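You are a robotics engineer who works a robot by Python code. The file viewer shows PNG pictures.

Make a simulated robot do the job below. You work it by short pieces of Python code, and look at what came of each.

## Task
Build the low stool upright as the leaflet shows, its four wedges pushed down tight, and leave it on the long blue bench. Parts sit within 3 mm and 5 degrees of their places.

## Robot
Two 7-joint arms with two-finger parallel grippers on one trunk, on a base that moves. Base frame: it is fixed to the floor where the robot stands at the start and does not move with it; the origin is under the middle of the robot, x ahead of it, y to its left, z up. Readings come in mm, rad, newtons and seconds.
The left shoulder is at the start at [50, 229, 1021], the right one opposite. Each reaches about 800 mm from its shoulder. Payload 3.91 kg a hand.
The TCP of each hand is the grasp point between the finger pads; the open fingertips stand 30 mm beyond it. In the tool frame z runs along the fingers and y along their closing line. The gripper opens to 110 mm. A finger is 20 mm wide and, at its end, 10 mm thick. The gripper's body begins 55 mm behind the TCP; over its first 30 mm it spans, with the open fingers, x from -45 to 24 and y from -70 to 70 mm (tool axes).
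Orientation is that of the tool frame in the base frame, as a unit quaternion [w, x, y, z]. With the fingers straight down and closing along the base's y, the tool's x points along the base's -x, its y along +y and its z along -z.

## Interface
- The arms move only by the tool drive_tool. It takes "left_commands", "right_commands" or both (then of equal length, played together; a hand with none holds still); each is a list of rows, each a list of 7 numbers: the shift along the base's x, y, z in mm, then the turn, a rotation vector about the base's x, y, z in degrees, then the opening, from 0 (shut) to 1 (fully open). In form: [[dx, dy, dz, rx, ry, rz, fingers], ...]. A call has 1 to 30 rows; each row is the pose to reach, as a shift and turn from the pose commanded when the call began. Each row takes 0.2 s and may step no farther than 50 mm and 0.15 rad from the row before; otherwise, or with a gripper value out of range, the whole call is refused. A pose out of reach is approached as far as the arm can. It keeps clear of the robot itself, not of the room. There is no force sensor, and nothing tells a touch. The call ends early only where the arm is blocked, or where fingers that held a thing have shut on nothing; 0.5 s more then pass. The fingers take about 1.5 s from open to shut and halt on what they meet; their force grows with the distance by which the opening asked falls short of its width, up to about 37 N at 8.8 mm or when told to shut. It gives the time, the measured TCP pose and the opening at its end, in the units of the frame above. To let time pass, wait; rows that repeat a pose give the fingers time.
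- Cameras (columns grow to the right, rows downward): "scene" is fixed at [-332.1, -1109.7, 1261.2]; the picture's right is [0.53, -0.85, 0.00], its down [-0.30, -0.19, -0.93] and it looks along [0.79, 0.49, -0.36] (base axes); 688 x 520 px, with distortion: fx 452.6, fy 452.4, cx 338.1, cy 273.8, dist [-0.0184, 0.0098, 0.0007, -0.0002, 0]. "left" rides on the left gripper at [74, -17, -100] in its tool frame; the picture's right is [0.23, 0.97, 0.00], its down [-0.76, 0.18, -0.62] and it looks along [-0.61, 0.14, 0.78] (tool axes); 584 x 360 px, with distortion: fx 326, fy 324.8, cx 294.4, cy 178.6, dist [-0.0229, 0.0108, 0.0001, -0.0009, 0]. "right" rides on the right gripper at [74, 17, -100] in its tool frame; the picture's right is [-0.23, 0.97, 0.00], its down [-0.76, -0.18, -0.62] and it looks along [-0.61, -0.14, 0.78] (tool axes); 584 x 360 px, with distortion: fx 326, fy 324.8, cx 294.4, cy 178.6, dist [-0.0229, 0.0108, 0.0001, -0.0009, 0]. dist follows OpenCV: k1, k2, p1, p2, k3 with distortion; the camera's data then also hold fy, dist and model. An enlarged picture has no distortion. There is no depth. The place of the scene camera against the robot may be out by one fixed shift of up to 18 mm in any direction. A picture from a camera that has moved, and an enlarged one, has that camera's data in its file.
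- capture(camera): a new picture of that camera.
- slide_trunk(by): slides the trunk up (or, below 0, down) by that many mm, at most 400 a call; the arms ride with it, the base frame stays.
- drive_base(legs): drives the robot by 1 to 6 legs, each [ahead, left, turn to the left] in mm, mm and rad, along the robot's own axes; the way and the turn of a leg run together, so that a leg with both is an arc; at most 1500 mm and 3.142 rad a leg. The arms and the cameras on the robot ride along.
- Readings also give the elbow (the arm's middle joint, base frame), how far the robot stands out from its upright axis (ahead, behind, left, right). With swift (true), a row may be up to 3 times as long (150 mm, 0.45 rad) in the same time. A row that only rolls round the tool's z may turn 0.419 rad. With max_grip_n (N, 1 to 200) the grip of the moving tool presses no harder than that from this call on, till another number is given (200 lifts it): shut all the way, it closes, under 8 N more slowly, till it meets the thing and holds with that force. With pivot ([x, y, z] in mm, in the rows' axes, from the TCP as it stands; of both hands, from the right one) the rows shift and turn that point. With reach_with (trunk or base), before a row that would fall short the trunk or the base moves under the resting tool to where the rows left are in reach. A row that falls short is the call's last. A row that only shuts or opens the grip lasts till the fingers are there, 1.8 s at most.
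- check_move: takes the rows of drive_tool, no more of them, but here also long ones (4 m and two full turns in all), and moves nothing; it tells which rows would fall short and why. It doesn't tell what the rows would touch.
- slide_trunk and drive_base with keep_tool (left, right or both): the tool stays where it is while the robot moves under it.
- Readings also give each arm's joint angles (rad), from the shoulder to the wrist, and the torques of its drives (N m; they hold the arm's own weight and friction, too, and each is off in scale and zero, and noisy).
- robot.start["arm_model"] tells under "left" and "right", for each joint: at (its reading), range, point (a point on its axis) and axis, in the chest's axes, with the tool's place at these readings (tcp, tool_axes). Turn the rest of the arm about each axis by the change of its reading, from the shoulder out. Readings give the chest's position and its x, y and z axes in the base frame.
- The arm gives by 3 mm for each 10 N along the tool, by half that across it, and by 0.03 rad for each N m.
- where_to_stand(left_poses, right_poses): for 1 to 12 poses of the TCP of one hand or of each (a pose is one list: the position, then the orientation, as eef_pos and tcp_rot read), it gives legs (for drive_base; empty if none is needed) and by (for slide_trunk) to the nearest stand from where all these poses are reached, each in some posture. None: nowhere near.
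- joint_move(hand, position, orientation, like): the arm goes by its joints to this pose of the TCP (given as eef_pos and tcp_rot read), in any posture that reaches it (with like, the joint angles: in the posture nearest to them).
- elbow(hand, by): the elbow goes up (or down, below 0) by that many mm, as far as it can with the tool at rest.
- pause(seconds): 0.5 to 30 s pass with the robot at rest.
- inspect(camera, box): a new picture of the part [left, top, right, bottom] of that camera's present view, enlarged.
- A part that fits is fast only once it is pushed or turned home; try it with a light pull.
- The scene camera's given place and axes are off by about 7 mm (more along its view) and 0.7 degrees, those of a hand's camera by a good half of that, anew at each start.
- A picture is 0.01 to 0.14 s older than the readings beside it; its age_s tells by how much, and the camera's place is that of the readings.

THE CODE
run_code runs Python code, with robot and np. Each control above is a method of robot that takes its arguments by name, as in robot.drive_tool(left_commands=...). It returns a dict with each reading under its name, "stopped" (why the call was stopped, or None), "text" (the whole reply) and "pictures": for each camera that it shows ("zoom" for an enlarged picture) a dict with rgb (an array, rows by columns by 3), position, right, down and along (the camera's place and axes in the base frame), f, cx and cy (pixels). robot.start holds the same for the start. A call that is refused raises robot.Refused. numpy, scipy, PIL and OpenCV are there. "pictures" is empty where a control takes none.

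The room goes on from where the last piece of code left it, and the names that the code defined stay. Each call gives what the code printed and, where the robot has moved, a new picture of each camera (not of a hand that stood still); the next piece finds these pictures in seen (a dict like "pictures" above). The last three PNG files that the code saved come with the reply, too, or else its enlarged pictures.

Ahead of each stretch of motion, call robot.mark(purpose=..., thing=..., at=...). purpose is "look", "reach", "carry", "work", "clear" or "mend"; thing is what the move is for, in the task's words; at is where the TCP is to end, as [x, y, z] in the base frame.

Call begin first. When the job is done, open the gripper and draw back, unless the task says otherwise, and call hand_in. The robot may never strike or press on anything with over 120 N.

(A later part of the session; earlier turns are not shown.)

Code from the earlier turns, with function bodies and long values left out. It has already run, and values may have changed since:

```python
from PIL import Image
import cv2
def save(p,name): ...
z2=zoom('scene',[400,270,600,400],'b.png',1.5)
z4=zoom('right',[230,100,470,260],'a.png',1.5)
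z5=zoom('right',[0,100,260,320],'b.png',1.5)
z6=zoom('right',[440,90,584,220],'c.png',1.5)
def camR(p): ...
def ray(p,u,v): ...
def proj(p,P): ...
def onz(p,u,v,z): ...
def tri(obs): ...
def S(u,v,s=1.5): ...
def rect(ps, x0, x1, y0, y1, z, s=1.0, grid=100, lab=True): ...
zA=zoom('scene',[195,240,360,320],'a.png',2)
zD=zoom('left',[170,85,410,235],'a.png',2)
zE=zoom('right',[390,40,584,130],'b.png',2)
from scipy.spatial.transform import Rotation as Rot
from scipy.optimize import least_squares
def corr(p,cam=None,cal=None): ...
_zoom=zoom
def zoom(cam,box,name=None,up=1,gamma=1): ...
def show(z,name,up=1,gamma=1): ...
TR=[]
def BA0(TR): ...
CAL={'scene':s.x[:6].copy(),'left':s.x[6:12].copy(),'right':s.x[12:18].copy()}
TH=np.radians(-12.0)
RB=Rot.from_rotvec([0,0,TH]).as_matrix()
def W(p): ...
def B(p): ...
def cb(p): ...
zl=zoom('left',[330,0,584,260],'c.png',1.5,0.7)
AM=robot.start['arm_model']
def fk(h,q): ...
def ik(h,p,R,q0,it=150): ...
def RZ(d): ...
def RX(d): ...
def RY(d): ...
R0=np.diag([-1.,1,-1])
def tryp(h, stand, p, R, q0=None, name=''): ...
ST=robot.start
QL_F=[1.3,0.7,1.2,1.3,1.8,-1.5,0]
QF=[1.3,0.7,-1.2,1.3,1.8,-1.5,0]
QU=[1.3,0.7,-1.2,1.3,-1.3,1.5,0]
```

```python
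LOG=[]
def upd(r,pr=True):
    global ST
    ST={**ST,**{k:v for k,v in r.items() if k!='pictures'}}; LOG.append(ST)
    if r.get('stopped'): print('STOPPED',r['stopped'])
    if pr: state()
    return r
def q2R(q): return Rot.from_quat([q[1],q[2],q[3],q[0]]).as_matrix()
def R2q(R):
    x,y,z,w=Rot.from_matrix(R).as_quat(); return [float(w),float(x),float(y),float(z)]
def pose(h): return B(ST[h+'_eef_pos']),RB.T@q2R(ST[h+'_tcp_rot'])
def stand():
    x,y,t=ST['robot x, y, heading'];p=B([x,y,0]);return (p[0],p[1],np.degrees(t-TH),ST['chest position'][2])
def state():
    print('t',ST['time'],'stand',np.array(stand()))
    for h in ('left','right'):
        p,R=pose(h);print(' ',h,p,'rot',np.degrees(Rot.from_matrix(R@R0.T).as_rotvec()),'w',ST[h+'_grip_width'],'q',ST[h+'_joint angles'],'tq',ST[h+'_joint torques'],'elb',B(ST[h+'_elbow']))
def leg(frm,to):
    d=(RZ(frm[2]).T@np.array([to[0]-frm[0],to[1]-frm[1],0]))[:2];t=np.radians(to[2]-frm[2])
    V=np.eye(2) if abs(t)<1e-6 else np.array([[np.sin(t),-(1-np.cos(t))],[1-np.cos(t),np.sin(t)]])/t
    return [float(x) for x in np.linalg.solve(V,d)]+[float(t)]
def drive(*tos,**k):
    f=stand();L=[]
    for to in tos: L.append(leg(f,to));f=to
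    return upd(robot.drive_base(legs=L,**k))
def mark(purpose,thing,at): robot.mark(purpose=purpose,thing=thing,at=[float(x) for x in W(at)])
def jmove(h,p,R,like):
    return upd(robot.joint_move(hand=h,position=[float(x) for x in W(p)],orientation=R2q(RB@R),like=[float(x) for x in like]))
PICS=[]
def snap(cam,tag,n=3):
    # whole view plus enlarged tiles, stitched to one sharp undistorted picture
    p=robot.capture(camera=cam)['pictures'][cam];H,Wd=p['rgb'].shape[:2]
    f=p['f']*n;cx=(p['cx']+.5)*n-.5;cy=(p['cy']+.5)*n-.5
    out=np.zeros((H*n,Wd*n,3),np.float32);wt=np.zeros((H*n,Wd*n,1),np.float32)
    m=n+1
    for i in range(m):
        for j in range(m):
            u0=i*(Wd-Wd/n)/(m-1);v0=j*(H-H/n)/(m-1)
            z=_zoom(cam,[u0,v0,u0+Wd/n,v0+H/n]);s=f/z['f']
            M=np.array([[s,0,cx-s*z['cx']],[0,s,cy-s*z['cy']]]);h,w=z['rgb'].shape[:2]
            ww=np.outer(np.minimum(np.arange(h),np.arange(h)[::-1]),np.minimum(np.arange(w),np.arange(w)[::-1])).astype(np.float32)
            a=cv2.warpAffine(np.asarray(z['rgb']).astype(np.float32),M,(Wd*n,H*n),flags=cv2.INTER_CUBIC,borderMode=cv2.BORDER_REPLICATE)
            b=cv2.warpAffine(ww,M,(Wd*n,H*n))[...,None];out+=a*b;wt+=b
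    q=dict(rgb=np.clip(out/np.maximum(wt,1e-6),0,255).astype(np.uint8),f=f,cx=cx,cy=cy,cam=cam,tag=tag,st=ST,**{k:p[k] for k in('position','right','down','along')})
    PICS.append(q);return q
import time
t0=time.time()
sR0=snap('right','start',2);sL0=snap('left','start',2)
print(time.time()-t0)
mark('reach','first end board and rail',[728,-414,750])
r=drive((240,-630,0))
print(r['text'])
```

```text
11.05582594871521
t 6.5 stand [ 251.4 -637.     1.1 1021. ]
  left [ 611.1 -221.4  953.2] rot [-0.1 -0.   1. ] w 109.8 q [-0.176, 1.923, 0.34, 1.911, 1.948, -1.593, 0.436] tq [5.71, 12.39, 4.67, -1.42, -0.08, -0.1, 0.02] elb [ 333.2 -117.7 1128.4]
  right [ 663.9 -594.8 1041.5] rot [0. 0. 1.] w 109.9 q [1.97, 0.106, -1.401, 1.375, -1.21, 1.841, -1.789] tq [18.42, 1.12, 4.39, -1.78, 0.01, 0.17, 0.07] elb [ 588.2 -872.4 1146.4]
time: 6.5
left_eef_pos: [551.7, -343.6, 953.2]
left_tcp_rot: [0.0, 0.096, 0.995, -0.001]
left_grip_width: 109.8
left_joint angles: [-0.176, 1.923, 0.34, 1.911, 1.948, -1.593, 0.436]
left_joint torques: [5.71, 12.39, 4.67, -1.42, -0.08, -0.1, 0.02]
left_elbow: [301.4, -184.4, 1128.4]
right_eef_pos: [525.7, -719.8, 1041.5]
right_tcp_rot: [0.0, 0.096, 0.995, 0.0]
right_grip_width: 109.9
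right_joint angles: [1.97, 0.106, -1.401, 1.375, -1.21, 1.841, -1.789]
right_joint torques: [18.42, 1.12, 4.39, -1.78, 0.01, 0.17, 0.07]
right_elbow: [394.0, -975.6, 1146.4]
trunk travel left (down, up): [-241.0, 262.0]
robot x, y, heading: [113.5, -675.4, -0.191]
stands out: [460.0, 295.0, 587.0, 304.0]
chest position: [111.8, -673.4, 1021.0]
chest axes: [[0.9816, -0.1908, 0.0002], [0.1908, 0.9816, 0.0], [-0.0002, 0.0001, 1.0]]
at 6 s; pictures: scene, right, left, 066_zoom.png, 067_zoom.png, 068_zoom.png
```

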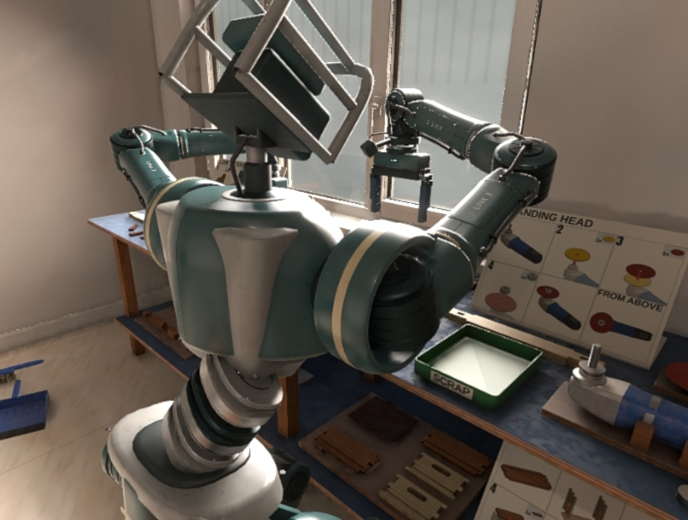

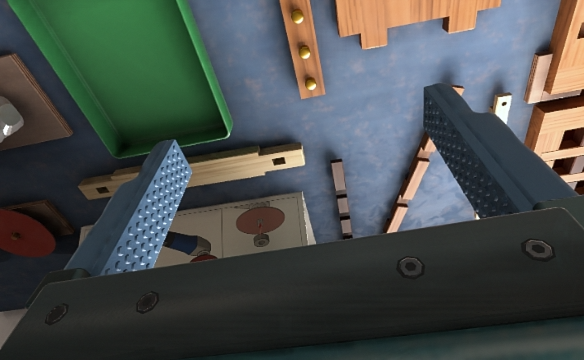

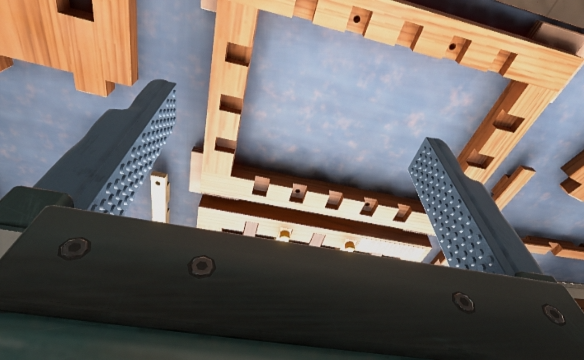

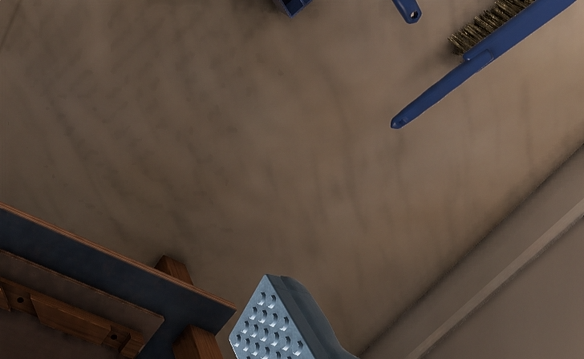

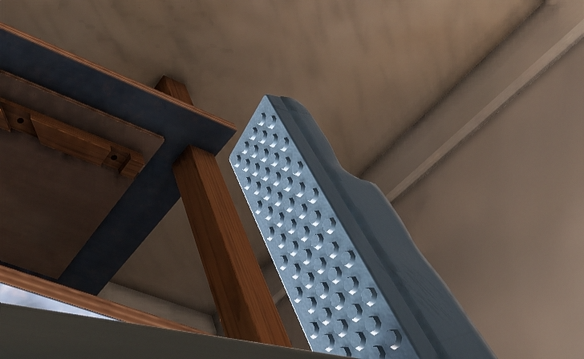

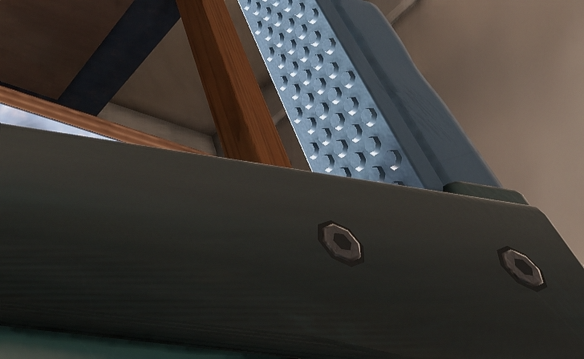

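```python
sR1=snap('right','s1',2);sL1=snap('left','s1',2)
show(sR1,'a.png');show(sL1,'b.png')
zG=zoom('scene',[345,130,475,228],'c.png',1.5,0.7); zG['st']=ST
```

```text
at 6 s; pictures: a.png, b.png, c.png
```

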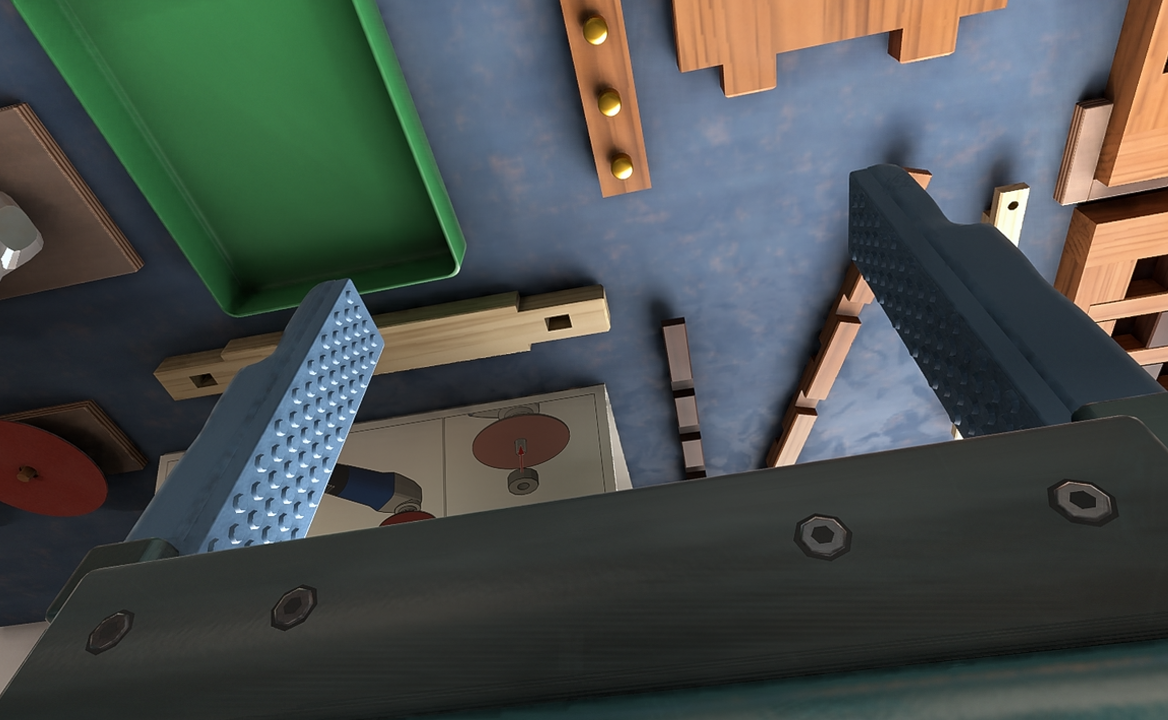

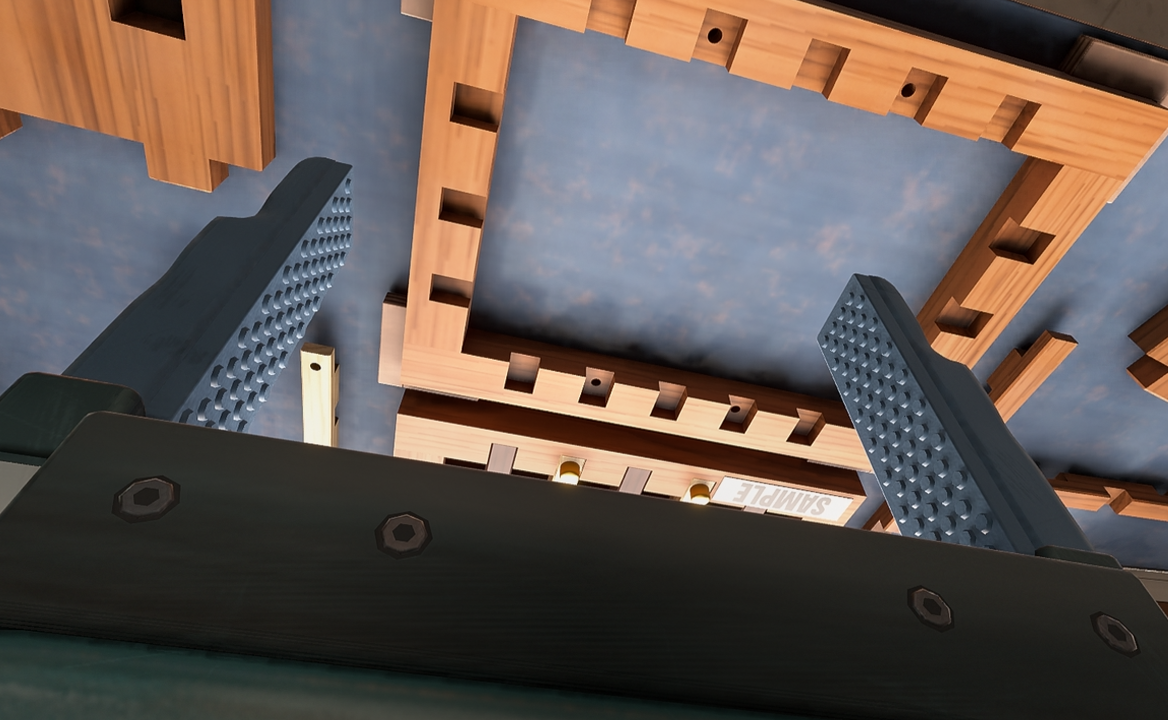

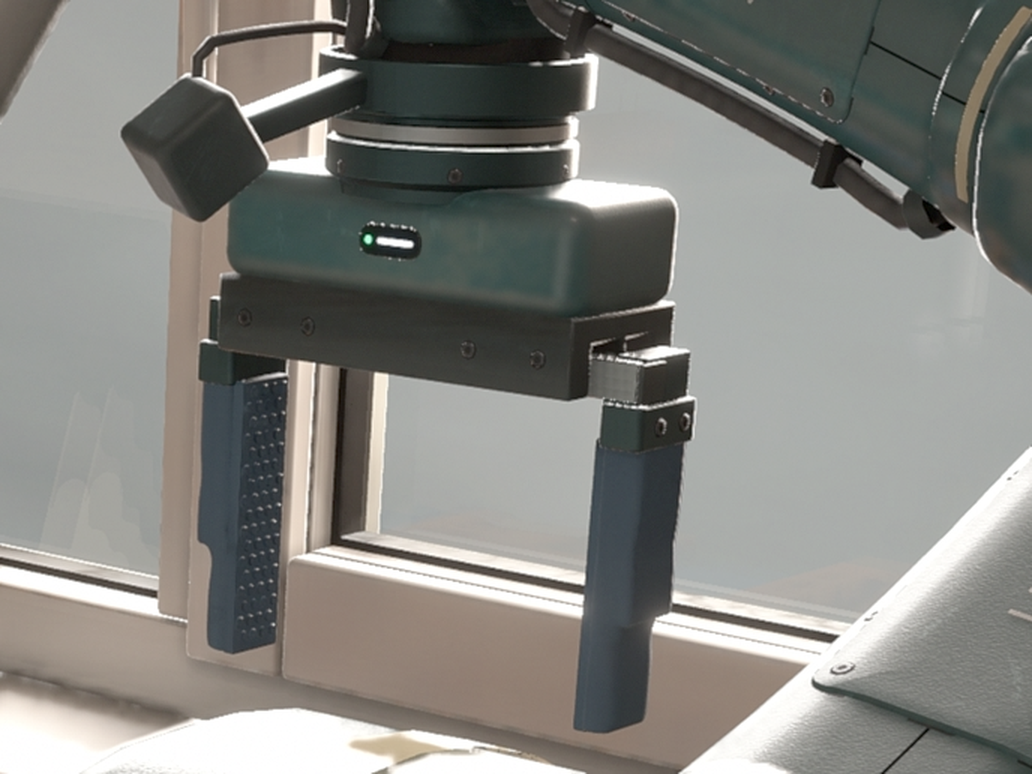

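```python
for z in [z4,z5,z6,zE,sR0]: z['view']='R0'
for z in [zD,sL0]: z['view']='L0'
sR1['view']='R1';sL1['view']='L1'
TR=TR[:30]
TR[18]['obs']+= [(sR1,1007,8),(sL1,261,170)]
TR[19]['obs']+= [(sR1,1013,205),(sL1,315,367)]
TR.append(dict(obs=[(zA,*S(1223,681,2)),(sR1,959,17),(sL1,208,158)],pl='end'))
TR.append(dict(obs=[(zA,*S(1293,711,2)),(sR1,901,29),(sL1,143,143)],pl='end'))
TR.append(dict(obs=[(zA,*S(1111,739,2)),(sL1,186,40)],pl='end'))
TR.append(dict(obs=[(zA,*S(1176,769,2)),(sL1,109,19)],pl='end'))
TR.append(dict(obs=[(zA,*S(1248,484,2)),(sR1,1108,186),(sL1,401,386)],pl='frame'))
TR.append(dict(obs=[(z5,*S(267,135)),(sL1,714,36)]))
TR.append(dict(obs=[(z5,*S(493,358)),(sL1,734,409)]))
TR.append(dict(obs=[(z2,*S(311,276)),(sR1,558,323)]))
TR.append(dict(obs=[(z2,*S(116,298)),(sR1,602,197)]))
Pr=np.array(ST['right_eef_pos']);Rr=q2R(ST['right_tcp_rot'])
TR.append(dict(obs=[(zG,*S(609,725))],known=Pr+Rr@[0,-60,30],ks=1.2))
TR.append(dict(obs=[(zG,*S(242,647))],known=Pr+Rr@[0,60,30],ks=1.2))
def toolcam(h):
    sg=1 if h=='right' else -1
    al=np.array([-.6074,-.142*sg,.7816]);al/=np.linalg.norm(al);r=np.array([-.2273*sg,.9738,0]);r-=al*(r@al);r/=np.linalg.norm(r)
    return dict(position=np.array([74.3,17.3*sg,-100.]),right=r,down=np.cross(al,r),along=al)
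def intool(p): return {**p,**toolcam(p['cam'])}
for p,uvs in((sR1,[(349,279),(384,345),(849,173),(849,255)]),(sL1,[(352,165),(352,248),(856,274),(817,338)])):
    c=corr(intool(p))
    for (u,v),y in zip(uvs,(-55,-55,55,55)):
        o,d=ray(c,u,v);print(p['cam'],o+d*(30-o[2])/d[2])
TIPS=[(sR1,[(349,279),(384,345),(849,173),(849,255)]),(sL1,[(352,165),(352,248),(856,274),(817,338)])]
def fproj(c,X):
    R=np.array([c['right'],c['down'],c['along']]);k=(np.atleast_2d(X)-c['position'])@R.T
    return np.stack([k[:,0]/k[:,2]*c['f']+c['cx'],k[:,1]/k[:,2]*c['f']+c['cy']],1)
VW={}
def BA(TR):
    pls=sorted({t['pl'] for t in TR if 'pl' in t}); vs=sorted({p['view'] for t in TR for p,_,_ in t['obs'] if 'view' in p})
    X0=[np.array(t['known'],float) if 'known' in t else tri([(corr(p),u,v) for p,u,v in t['obs']])[0] for t in TR]
    h0=[np.mean([x[2] for x,t in zip(X0,TR) if t.get('pl')==n]) for n in pls]
    n1=18+6*len(vs);n2=n1+len(pls);G={}
    for i,t in enumerate(TR):
        for p,u,w in t['obs']: G.setdefault(id(p),(p,[],[]));G[id(p)][1].append(i);G[id(p)][2].append((u,w))
    def f(v):
        cal={'scene':v[:6],'left':v[6:12],'right':v[12:18]};nu=v[18:n1].reshape(-1,6);h=v[n1:n2];hw=v[n2];X=v[n2+1:].reshape(-1,3)
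        r=[v[:3]/10,v[3:6]/0.5,v[6:9]/2.5,v[9:12]/0.3,v[12:15]/2.5,v[15:18]/0.3,(nu/[.6,.6,.6,.06,.06,.06]).ravel()]
        for p,I,UV in G.values():
            d=cal[p['cam']]+(nu[vs.index(p['view'])] if 'view' in p else 0)
            r.append((fproj(corr(p,cal={p['cam']:d}),X[I])-UV).ravel()/0.8)
        for p,uv in TIPS:
            r.append((fproj(corr(intool(p),cal=cal),np.array([[hw,-55,30],[-hw,-55,30],[hw,55,30],[-hw,55,30]]))-uv).ravel()/2.5)
        for t,x in zip(TR,X):
            if 'known' in t: r.append((x-t['known'])/t['ks'])
            if 'pl' in t: r.append([(x[2]-h[pls.index(t['pl'])])/0.2])
        return np.concatenate(r)
    s=least_squares(f,np.concatenate([CAL['scene'],CAL['left'],CAL['right'],np.zeros(6*len(vs)),h0,[9],np.ravel(X0)]),loss='soft_l1',f_scale=2)
    sd=np.sqrt(np.diag(np.linalg.inv(s.jac.T@s.jac)))
    with np.printoptions(precision=2):
        print(s.x[:18].reshape(3,6),'\n',sd[:18].reshape(3,6),'\n',vs,'\n',s.x[18:n1].reshape(-1,6),pls,s.x[n1:n2+1],sd[n1:n2],np.sqrt(np.mean(s.fun**2)),np.abs(s.fun).max())
    CAL.update({'scene':s.x[:6].copy(),'left':s.x[6:12].copy(),'right':s.x[12:18].copy()})
    VW.update({k:d for k,d in zip(vs,s.x[18:n1].reshape(-1,6))})
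    return s.x[n2+1:].reshape(-1,3)
def cb(p):
    q=corr(p,cal={p['cam']:CAL[p['cam']]+VW.get(p.get('view'),0)})
    for k in ('position','right','down','along'): q[k]=B(q[k])
    return q
X=BA(TR);print(B(X)[18:])
```

```text
right [  9. -55.  30.]
right [-10.8 -55.1  30. ]
right [ 9.  58.1 30. ]
right [-10.9  58.3  30. ]
left [  9.2 -53.7  30. ]
left [-11.1 -53.6  30. ]
left [ 8.9 62.2 30. ]
left [-10.7  61.6  30. ]
[[-4.84 14.56  7.16 -0.6   0.08 -0.77]
 [-3.7  -0.73  3.92 -0.4  -0.07 -0.18]
 [-1.15 -0.57  3.11  0.24 -0.   -0.06]] 
 [[2.01 1.62 2.24 0.08 0.1  0.06]
 [0.53 0.51 0.69 0.15 0.14 0.11]
 [0.4  0.47 0.63 0.13 0.1  0.08]] 
 ['L0', 'L1', 'R0', 'R1'] 
 [[-0.05 -0.03 -0.25  0.01 -0.    0.01]
 [-0.06  0.5  -0.05 -0.03  0.01 -0.02]
 [ 0.15  0.23  0.07 -0.03 -0.   -0.02]
 [ 0.26 -0.54 -0.38  0.05  0.02  0.01]] ['end', 'frame', 'sh'] [737.2  742.77 226.54   9.64] [0.79 0.85 1.96] 0.8186868831782526 9.098590139331826
[[ 709.6 -371.7  737.2]
 [ 835.7 -346.2  736.5]
 [ 555.5   61.8  728.6]
 [ 556.7 -308.8  728.5]
 [ 702.3  457.   253.9]
 [ 694.   691.3  240.7]
 [ 727.2  532.3  253.7]
 [ 892.4  532.4  240.5]
 [ 691.9  854.7  244. ]
 [ 640.2  417.   226.5]
 [ 639.   918.3  226.6]
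 [ 410.5   60.3 1010.8]
 [ 709.1 -396.3  737.2]
 [ 709.  -426.7  737.1]
 [ 654.2 -399.8  737.2]
 [ 653.1 -430.7  737.3]
 [ 831.1 -292.3  742.8]
 [ 595.7 -173.1  732.3]
 [ 809.2  -76.1  730.9]
 [ 864.5 -664.1  737.4]
 [ 771.5 -611.7  739.3]
 [ 665.4 -656.  1010.9]
 [ 663.1 -535.5 1010.4]]
at 6 s; pictures: none, as the robot has not moved
```

```python
ZT=719.2
def simj(h,q1,n=8):
    st=stand();C=RZ(st[2]);c=np.array([st[0],st[1],st[3]]);q0=np.array(ST[h+'_joint angles'])
    for t in np.linspace(0,1,n+1):
        P,Q,pts,ax=fk(h,q0+(q1-q0)*t);print('  ',C@P+c,'wrist',C@pts[5]+c,'elbow',C@pts[3]+c)
qr=tryp('right',stand(),[862,-830,850],RX(37)@RZ(90)@R0,[1.4,0.5,-1.4,1.0,1.8,-1.3,-1.3]);simj('right',qr)
ql=tryp('left',stand(),[745,-411.5,850],RZ(-1)@RY(25)@R0,[1.5,0.7,-1.7,1.3,1.7,-1.6,0.7]);simj('left',ql)
Image.fromarray(rect([cb(sR1)],680,1000,-1030,-340,739,2,grid=50)).save('a.png')
```

```text
right err 0 0.0 q [1.36, 0.59, -1.18, 0.94, 1.88, -1.48, -1.25] margin 0.53 elbow [  571.8 -1017.9   973.3] wrist [ 862.  -944.4 1001.7]
   [ 665.9 -595.2 1041.9] wrist [ 665.7 -595.3 1231.9] elbow [ 590.5 -873.  1144.7]
   [ 648.4 -527.7 1070.6] wrist [ 707.  -629.1 1220.2] elbow [ 597.9 -891.8 1122.9]
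   [ 681.5 -495.3 1150.5] wrist [ 745.6 -666.5 1202.2] elbow [ 602.5 -910.6 1100.4]
   [ 778.5 -521.9 1220.3] wrist [ 780.3 -707.2 1178.4] elbow [ 604.3 -929.2 1077.6]
   [ 903.1 -601.4 1220.8] wrist [ 809.9 -750.7 1149.4] elbow [ 603.2 -947.6 1055. ]
   [ 995.5 -699.7 1137.3] wrist [ 833.6 -796.7 1116.2] elbow [ 599.3 -965.7 1032.8]
   [1013.1 -777.1 1008.3] wrist [ 850.5 -844.6 1079.7] elbow [ 592.6 -983.6 1011.6]
   [ 956.5 -815.7  897.4] wrist [ 860.1 -894.  1041.1] elbow [  583.4 -1001.    991.6]
   [ 862. -830.  850.] wrist [ 862.  -944.4 1001.7] elbow [  571.8 -1017.9   973.3]
 left err 0 0.0 q [1.75, 0.53, -1.9, 1.19, 2.05, -1.78, 0.58] margin 0.23 elbow [ 568.5 -262.5 1065.1] wrist [ 825.2 -412.9 1022.2]
   [ 611.8 -222.2  952.9] wrist [ 611.9 -222.2 1142.9] elbow [ 330.3 -117.9 1129.1]
   [ 600.  -189.   918.4] wrist [ 602.8 -153.5 1105. ] elbow [ 307.9 -102.1 1078.1]
   [ 601.7 -189.7  873. ] wrist [ 609.9 -118.9 1049.1] elbow [ 311.2  -96.9 1023.7]
   [ 618.2 -220.4  831.4] wrist [ 638.6 -122.2  992.8] elbow [ 339.  -102.6  977. ]
   [ 643.5 -270.9  803.7] wrist [ 683.6 -159.6  952.3] elbow [ 385.9 -118.6  947.7]
   [ 669.8 -327.4  792.7] wrist [ 733.1 -220.7  936.7] elbow [ 442.5 -144.2  942.3]
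   [ 693.8 -375.8  796.6] wrist [ 775.9 -291.7  945.9] elbow [ 498.2 -177.8  962.4]
   [ 717.5 -405.4  814.2] wrist [ 806.5 -359.   975.5] elbow [ 542.9 -217.8 1005.4]
   [ 745.  -411.5  850. ] wrist [ 825.2 -412.9 1022.2] elbow [ 568.5 -262.5 1065.1]
at 6 s; pictures: a.png
```

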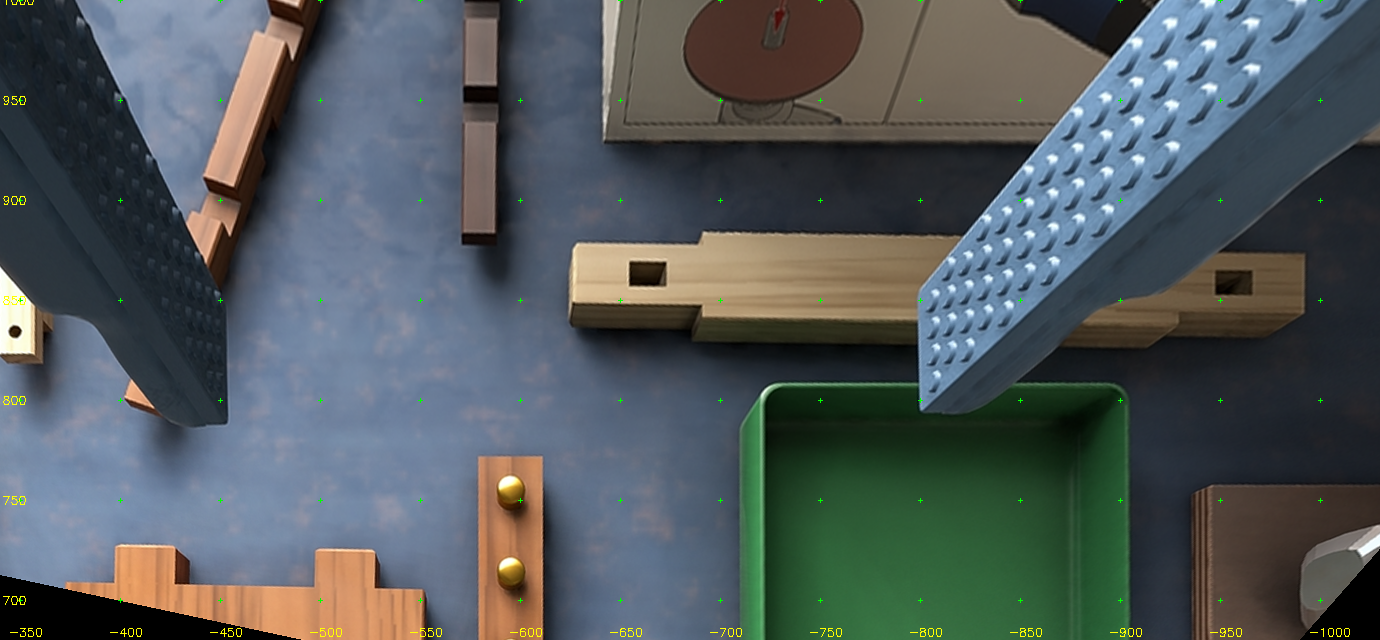

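```python
RR=RZ(-0.9)@RX(37)@RZ(90)@R0
p=[715,-800,930]
qr=tryp('right',stand(),p,RR,[1.6,0.6,-1.4,1.4,1.8,-1.3,-1.0]);simj('right',qr)
mark('reach','first rail',p)
try: r=jmove('right',p,RR,qr)
except robot.Refused as e: print('refused',e)
```

```text
right err 0 0.0 q [1.41, 0.97, -1.17, 1.78, 1.97, -1.37, -0.73] margin 0.64 elbow [  498.4 -1107.7   998.7] wrist [ 713.2 -914.4 1081.7]
   [ 665.9 -595.2 1041.9] wrist [ 665.7 -595.3 1231.9] elbow [ 590.5 -873.  1144.7]
   [ 626.2 -543.4 1065.5] wrist [ 688.5 -636.7 1218.8] elbow [ 595.7 -906.6 1124. ]
   [ 623.2 -519.9 1140.3] wrist [ 706.9 -678.8 1202.5] elbow [ 596.  -939.7 1102.4]
   [ 678.1 -538.3 1215.1] wrist [ 720.5 -720.8 1183.7] elbow [ 591.2 -971.9 1080.6]
   [ 769.7 -592.1 1236.9] wrist [ 729.  -762.5 1163.2] elbow [  581.3 -1003.   1059.6]
   [ 849.3 -659.8 1185.5] wrist [ 732.4 -803.1 1142. ] elbow [  566.7 -1032.4  1040.1]
   [ 871.1 -719.7 1084.5] wrist [ 730.7 -842.3 1120.8] elbow [  547.6 -1059.9  1023. ]
   [ 819.5 -763.4  984.2] wrist [ 724.1 -879.6 1100.5] elbow [  524.6 -1085.1  1009. ]
   [ 715. -800.  930.] wrist [ 713.2 -914.4 1081.7] elbow [  498.4 -1107.7   998.7]
t 11.3 stand [ 251.5 -637.1    1.1 1021.1]
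  left [ 611.3 -221.4  953.1] rot [-0.1 -0.   1. ] w 109.8 q [-0.176, 1.923, 0.34, 1.911, 1.948, -1.593, 0.436] tq [5.65, 12.27, 4.63, -1.56, -0.01, -0.09, 0.02] elb [ 333.2 -117.7 1128.4]
  right [ 714.  -799.8  929.5] rot [ 28.8 -29.3  85.9] w 109.9 q [1.415, 0.974, -1.176, 1.773, 1.976, -1.367, -0.747] tq [16.04, 0.91, 4.97, -0.23, 0.22, 0.76, 0.03] elb [  500.4 -1107.7  1002.1]
at 11 s; pictures: scene, right
```

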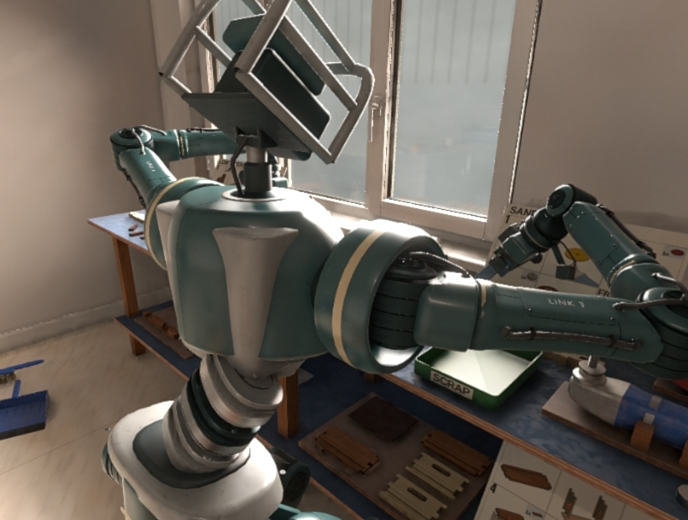

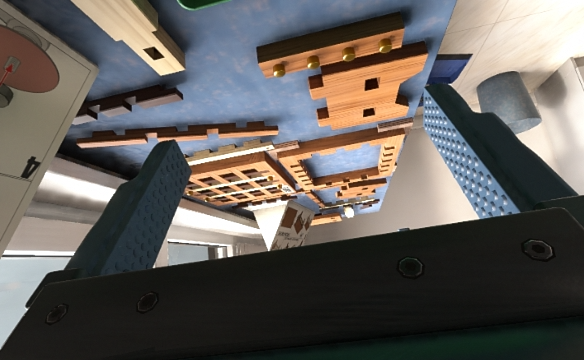

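```python
sR2=snap('right','s2',3);sR2['view']='R2'
RT=RZ(-1)@RY(25)@R0
p=[755,-411.5,850]
ql=tryp('left',stand(),p,RT,[1.6,0.6,-1.8,1.2,1.9,-1.7,0.6])
mark('reach','first end board',p)
try: r=jmove('left',p,RT,ql)
except robot.Refused as e: print('refused',e)
sL2=snap('left','s2',2);sL2['view']='L2'
show(sR2,'a.png');show(sL2,'b.png')
```

```text
left err 0 0.0 q [1.75, 0.5, -1.9, 1.12, 2.05, -1.79, 0.55] margin 0.22 elbow [ 573.3 -271.4 1063.5] wrist [ 835.2 -412.9 1022.2]
STOPPED stopped (left hand): the arm was blocked; the commanded pose is now the measured one
t 14.1 stand [ 248.2 -634.5    1.2 1022.2]
  left [ 662.6 -322.8  804.4] rot [-31.1  21.6   3. ] w 109.8 q [1.023, 1.047, -1.007, 1.501, 1.957, -1.759, 0.489] tq [8.92, 3.13, 4.81, 1.47, 1.27, 0.54, -0.21] elb [ 437.5 -144.7  942.7]
  right [ 714.3 -795.7  931.5] rot [ 28.6 -29.3  86.3] w 109.9 q [1.415, 0.972, -1.176, 1.775, 1.974, -1.367, -0.747] tq [15.8, 0.93, 5.05, -0.8, 0.19, 0.59, 0.1] elb [  499.6 -1104.9   999.7]
at 14 s; pictures: scene, right, left, a.png, b.png
```

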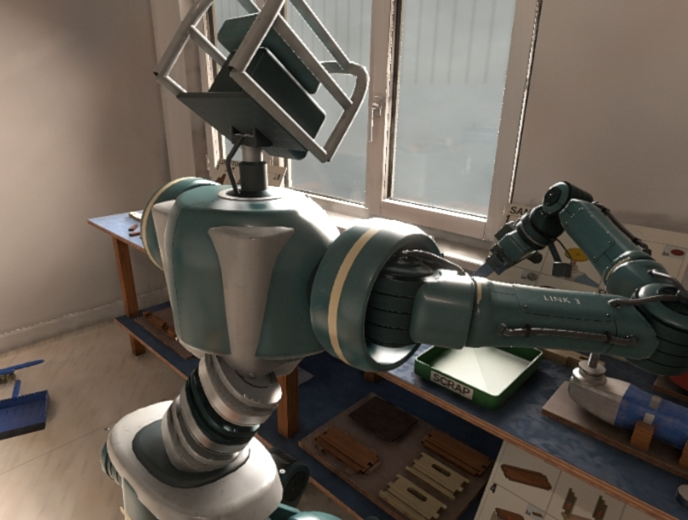

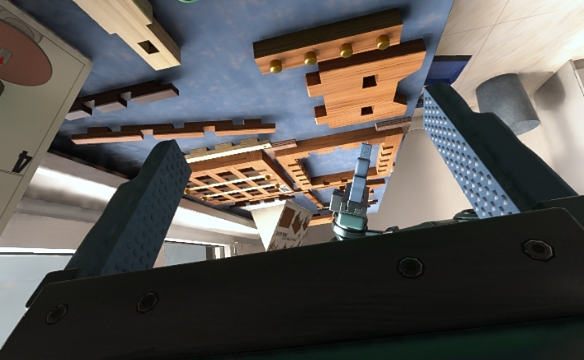

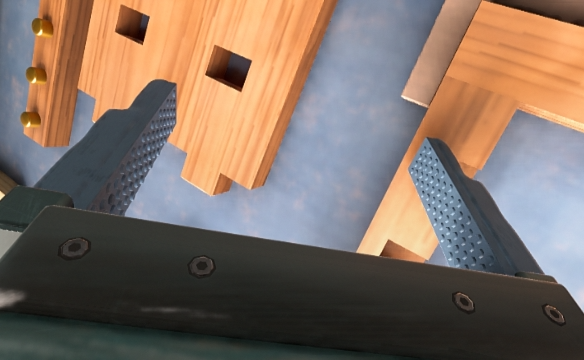

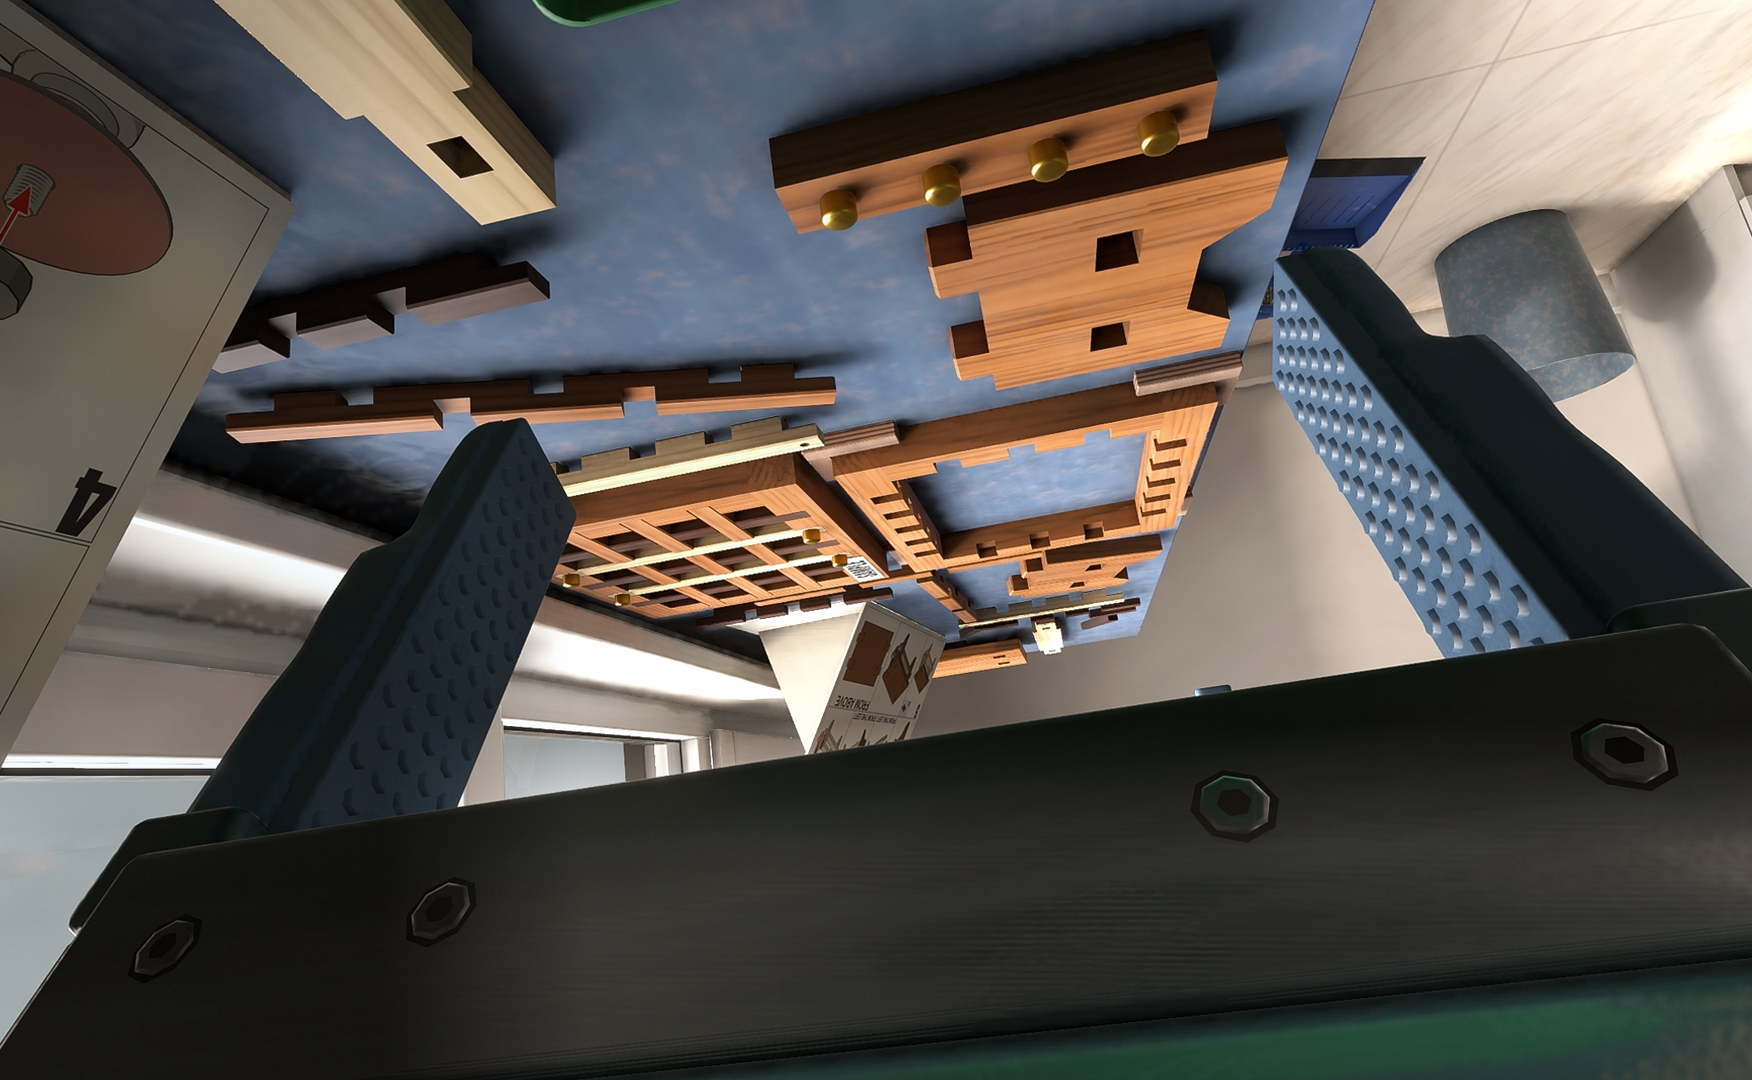

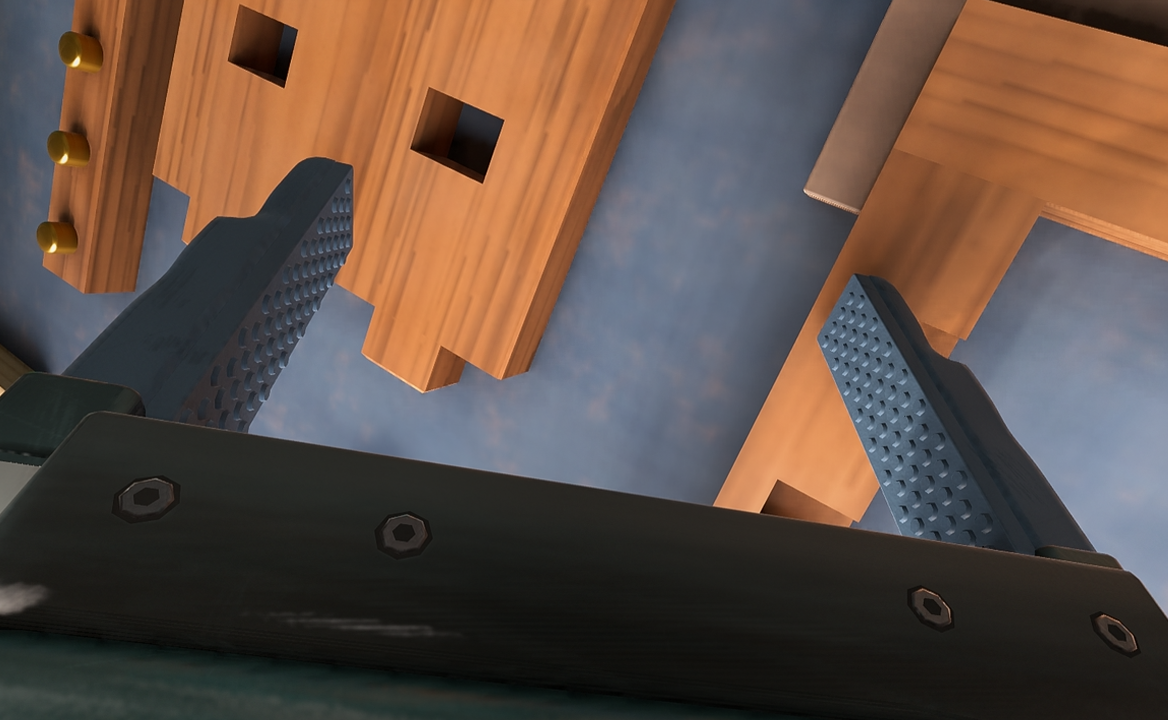

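```python
def hull(p,R,w):
    pts=[[x,s*(w/2+t),z] for s in(-1,1) for x in(-10,10) for t,z in((0,30),(10,30),(14,2))]
    return np.array(pts)@R.T+p
p,R=pose('left');H=hull(p,R,110);print(H[H[:,2].argmin()])
sR3=snap('right','s3',3);sR3['view']='R3'
A=rect([cb(sR2)],530,900,-640,120,742,1.6,grid=50);Bm=rect([cb(sR3)],530,900,-640,120,742,1.6,grid=50)
Image.fromarray(np.vstack([A,Bm])).save('a.png')
Image.fromarray(rect([cb(sL2)],580,760,-570,-240,737.2,4,grid=10,lab=False)).save('b.png')
```

```text
[ 652.2 -283.1  744.9]
at 14 s; pictures: a.png, b.png
```

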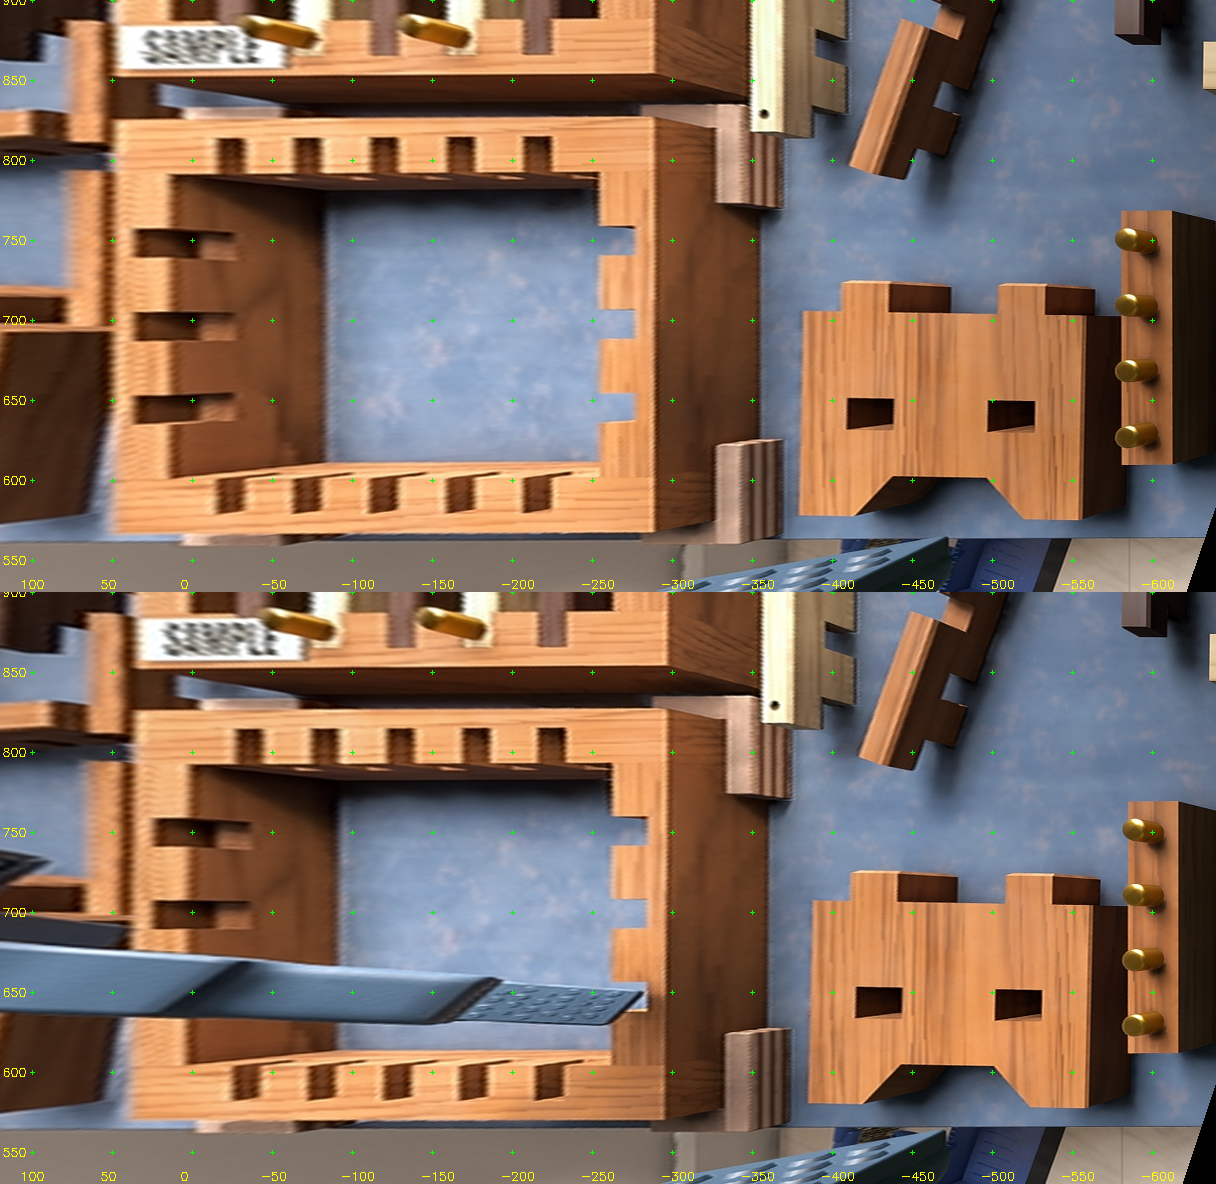

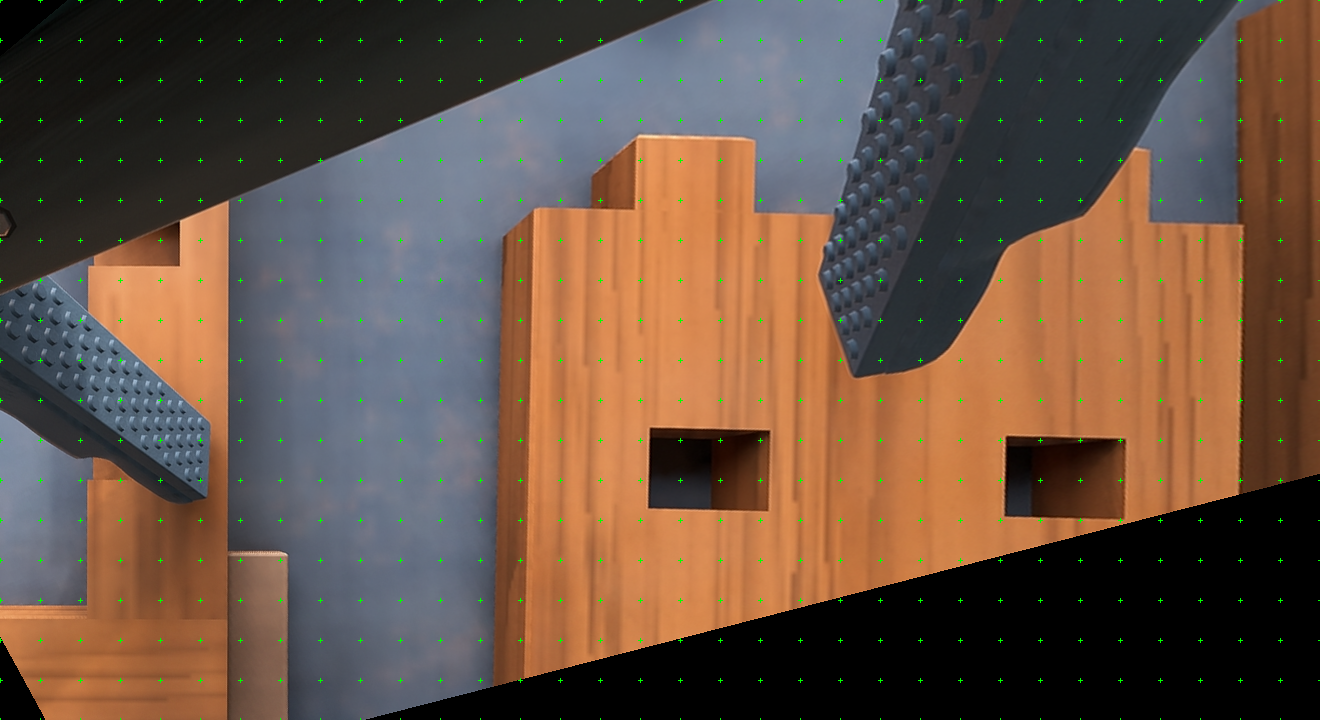

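```python
from scipy.interpolate import PchipInterpolator
from scipy.spatial.transform import Slerp
CMD={h:[*pose(h),110.] for h in('left','right')}
def plan(wp,v=40,w=0.12,nmin=2):
    # wp: {hand:[(p,R,width),...]} same count per hand; returns dense rows as absolute poses
    hs=list(wp);K=len(wp[hs[0]]);full={}
    for h in hs:
        L=[CMD[h]]
        for p,R,g in wp[h]:
            L.append([L[-1][0] if p is None else np.array(p,float),L[-1][1] if R is None else R,L[-1][2] if g is None else g])
        full[h]=L
    T=[0]
    for k in range(K):
        T.append(T[-1]+max([0.3]+[max(np.linalg.norm(full[h][k+1][0]-full[h][k][0])/v,Rot.from_matrix(full[h][k+1][1]@full[h][k][1].T).magnitude()/w,abs(full[h][k+1][2]-full[h][k][2])/20) for h in hs]))
    n=max(nmin,int(np.ceil(T[-1]+1.5)))
    sp=np.minimum(1,np.minimum(np.arange(n)+1,n-np.arange(n))/2.6);ts=np.minimum(np.cumsum(sp)/sp.sum()*T[-1],T[-1])
    out={}
    for h in hs:
        P=PchipInterpolator(T,np.array([x[0] for x in full[h]]))(ts);Rs=Slerp(T,Rot.from_matrix([x[1] for x in full[h]]))(ts).as_matrix();G=np.interp(ts,T,[x[2] for x in full[h]])
        out[h]=list(zip(P,Rs,G))
        if np.linalg.norm(np.diff(np.vstack([CMD[h][0],P]),axis=0),axis=1).max()>49: return plan(wp,v*.93,w*.93,nmin)
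    return out
def torows(h,L): return [[float(x) for x in (*W(p-CMD[h][0]),*W(np.degrees(Rot.from_matrix(R@CMD[h][1].T).as_rotvec())),np.clip(g/110,0,1))] for p,R,g in L]
def low(h,L):
    m=[]
    for p,R,g in L:
        sg=1 if h=='right' else -1
        ex=np.array([[x,y,z] for x in(-24,24) for y in(-70,70) for z in(-55,-100)]+[[74+x,17*sg+y,-100+z] for x,z in((12,10),(-12,-10),(30,-14),(6,-32)) for y in(-16,16)])@R.T+p
        m.append((hull(p,R,max(g,0))[:,2].min(),ex[:,2].min()))
    return np.array(m)-ZT
def play(out,pr=True,**k):
    hs=list(out);n=len(out[hs[0]]);nc=int(np.ceil(n/30));st=int(np.ceil(n/nc))
    for i in range(0,n,st):
        r=upd(robot.drive_tool(**{h+'_commands':torows(h,out[h][i:i+st]) for h in hs},**k),False)
        for h in hs: CMD[h]=list(out[h][i:i+st][-1])
        ex=[l for l in r['text'].split('\n') if not l.startswith(('time','left_','right_','trunk tr','robot x','stands out','chest '))]
        if ex: print('NOTE',ex)
        if r.get('stopped'):
            for h in hs: CMD[h][:2]=pose(h)
            break
    if pr: state()
    for h in hs: 
        with np.printoptions(precision=2): print('  off',h,pose(h)[0]-CMD[h][0],np.degrees(Rot.from_matrix(pose(h)[1]@CMD[h][1].T).as_rotvec()))
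    if r.get('stopped'): raise RuntimeError('stopped')
    return r
def go(h,wps,v=40,w=0.12,nmin=2,**k): return play(plan({h:wps},v,w,nmin),**k)
def check(out):
    o={h:[L[i] for i in np.unique(np.linspace(0,len(L)-1,min(30,len(L))).round().astype(int))] for h,L in out.items()}
    r=robot.check_move(**{h+'_commands':torows(h,o[h]) for h in o});print(r['text'])
    for h in out: print(h,len(out[h]),'rows; lowest finger, body above bench',low(h,out[h]).min(0))
def grip(h,g,**k): return play({h:[(CMD[h][0],CMD[h][1],g)]},**k)
PT=np.array([732.8,-412,752.6])
o=plan({'left':[([682,-335,835],Slerp([0,1],Rot.from_matrix([CMD['left'][1],RT]))(0.3).as_matrix(),95),(PT-RT[:,2]*55,RT,52)]})
check(o);print(low('left',o['left']).T)
mark('reach','first end board',PT)
r=play(o)
sL3=snap('left','s3',2);sL3['view']='L3'
show(sL3,'a.png')
Image.fromarray(rect([cb(sL3)],620,780,-570,-340,737.2,5,grid=10,lab=False)).save('b.png')
```

```text
every row is in reach
left 7 rows; lowest finger, body above bench [38.7 99. ]
[[ 38.7  60.1  69.3  72.5  69.1  59.5  51.8]
 [ 99.  121.9 133.  138.2 137.2 129.6 123. ]]
NOTE ["left joints allow a turn about the tool's z of: [3.491, -2.443]"]
t 16.1 stand [ 248.3 -634.4    1.2 1021. ]
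  left [ 755.6 -412.5  800.4] rot [-0.7 25.1 -0.9] w 51.7 q [1.466, 0.499, -1.541, 1.075, 1.744, -1.876, 0.571] tq [13.22, -0.16, 4.55, 0.84, 0.27, -0.28, 0.05] elb [ 573.  -268.7  993.8]
  right [ 715.  -798.6  930.4] rot [ 28.8 -29.3  86.2] w 109.9 q [1.415, 0.974, -1.176, 1.773, 1.974, -1.367, -0.749] tq [16.49, 0.86, 5.25, -0.37, 0.27, 0.62, 0.04] elb [  499.6 -1104.9   999.7]
  off left [-0.46 -0.12 -2.05] [-0.84  0.14  0.25]
at 16 s; pictures: scene, left, a.png, b.png
```

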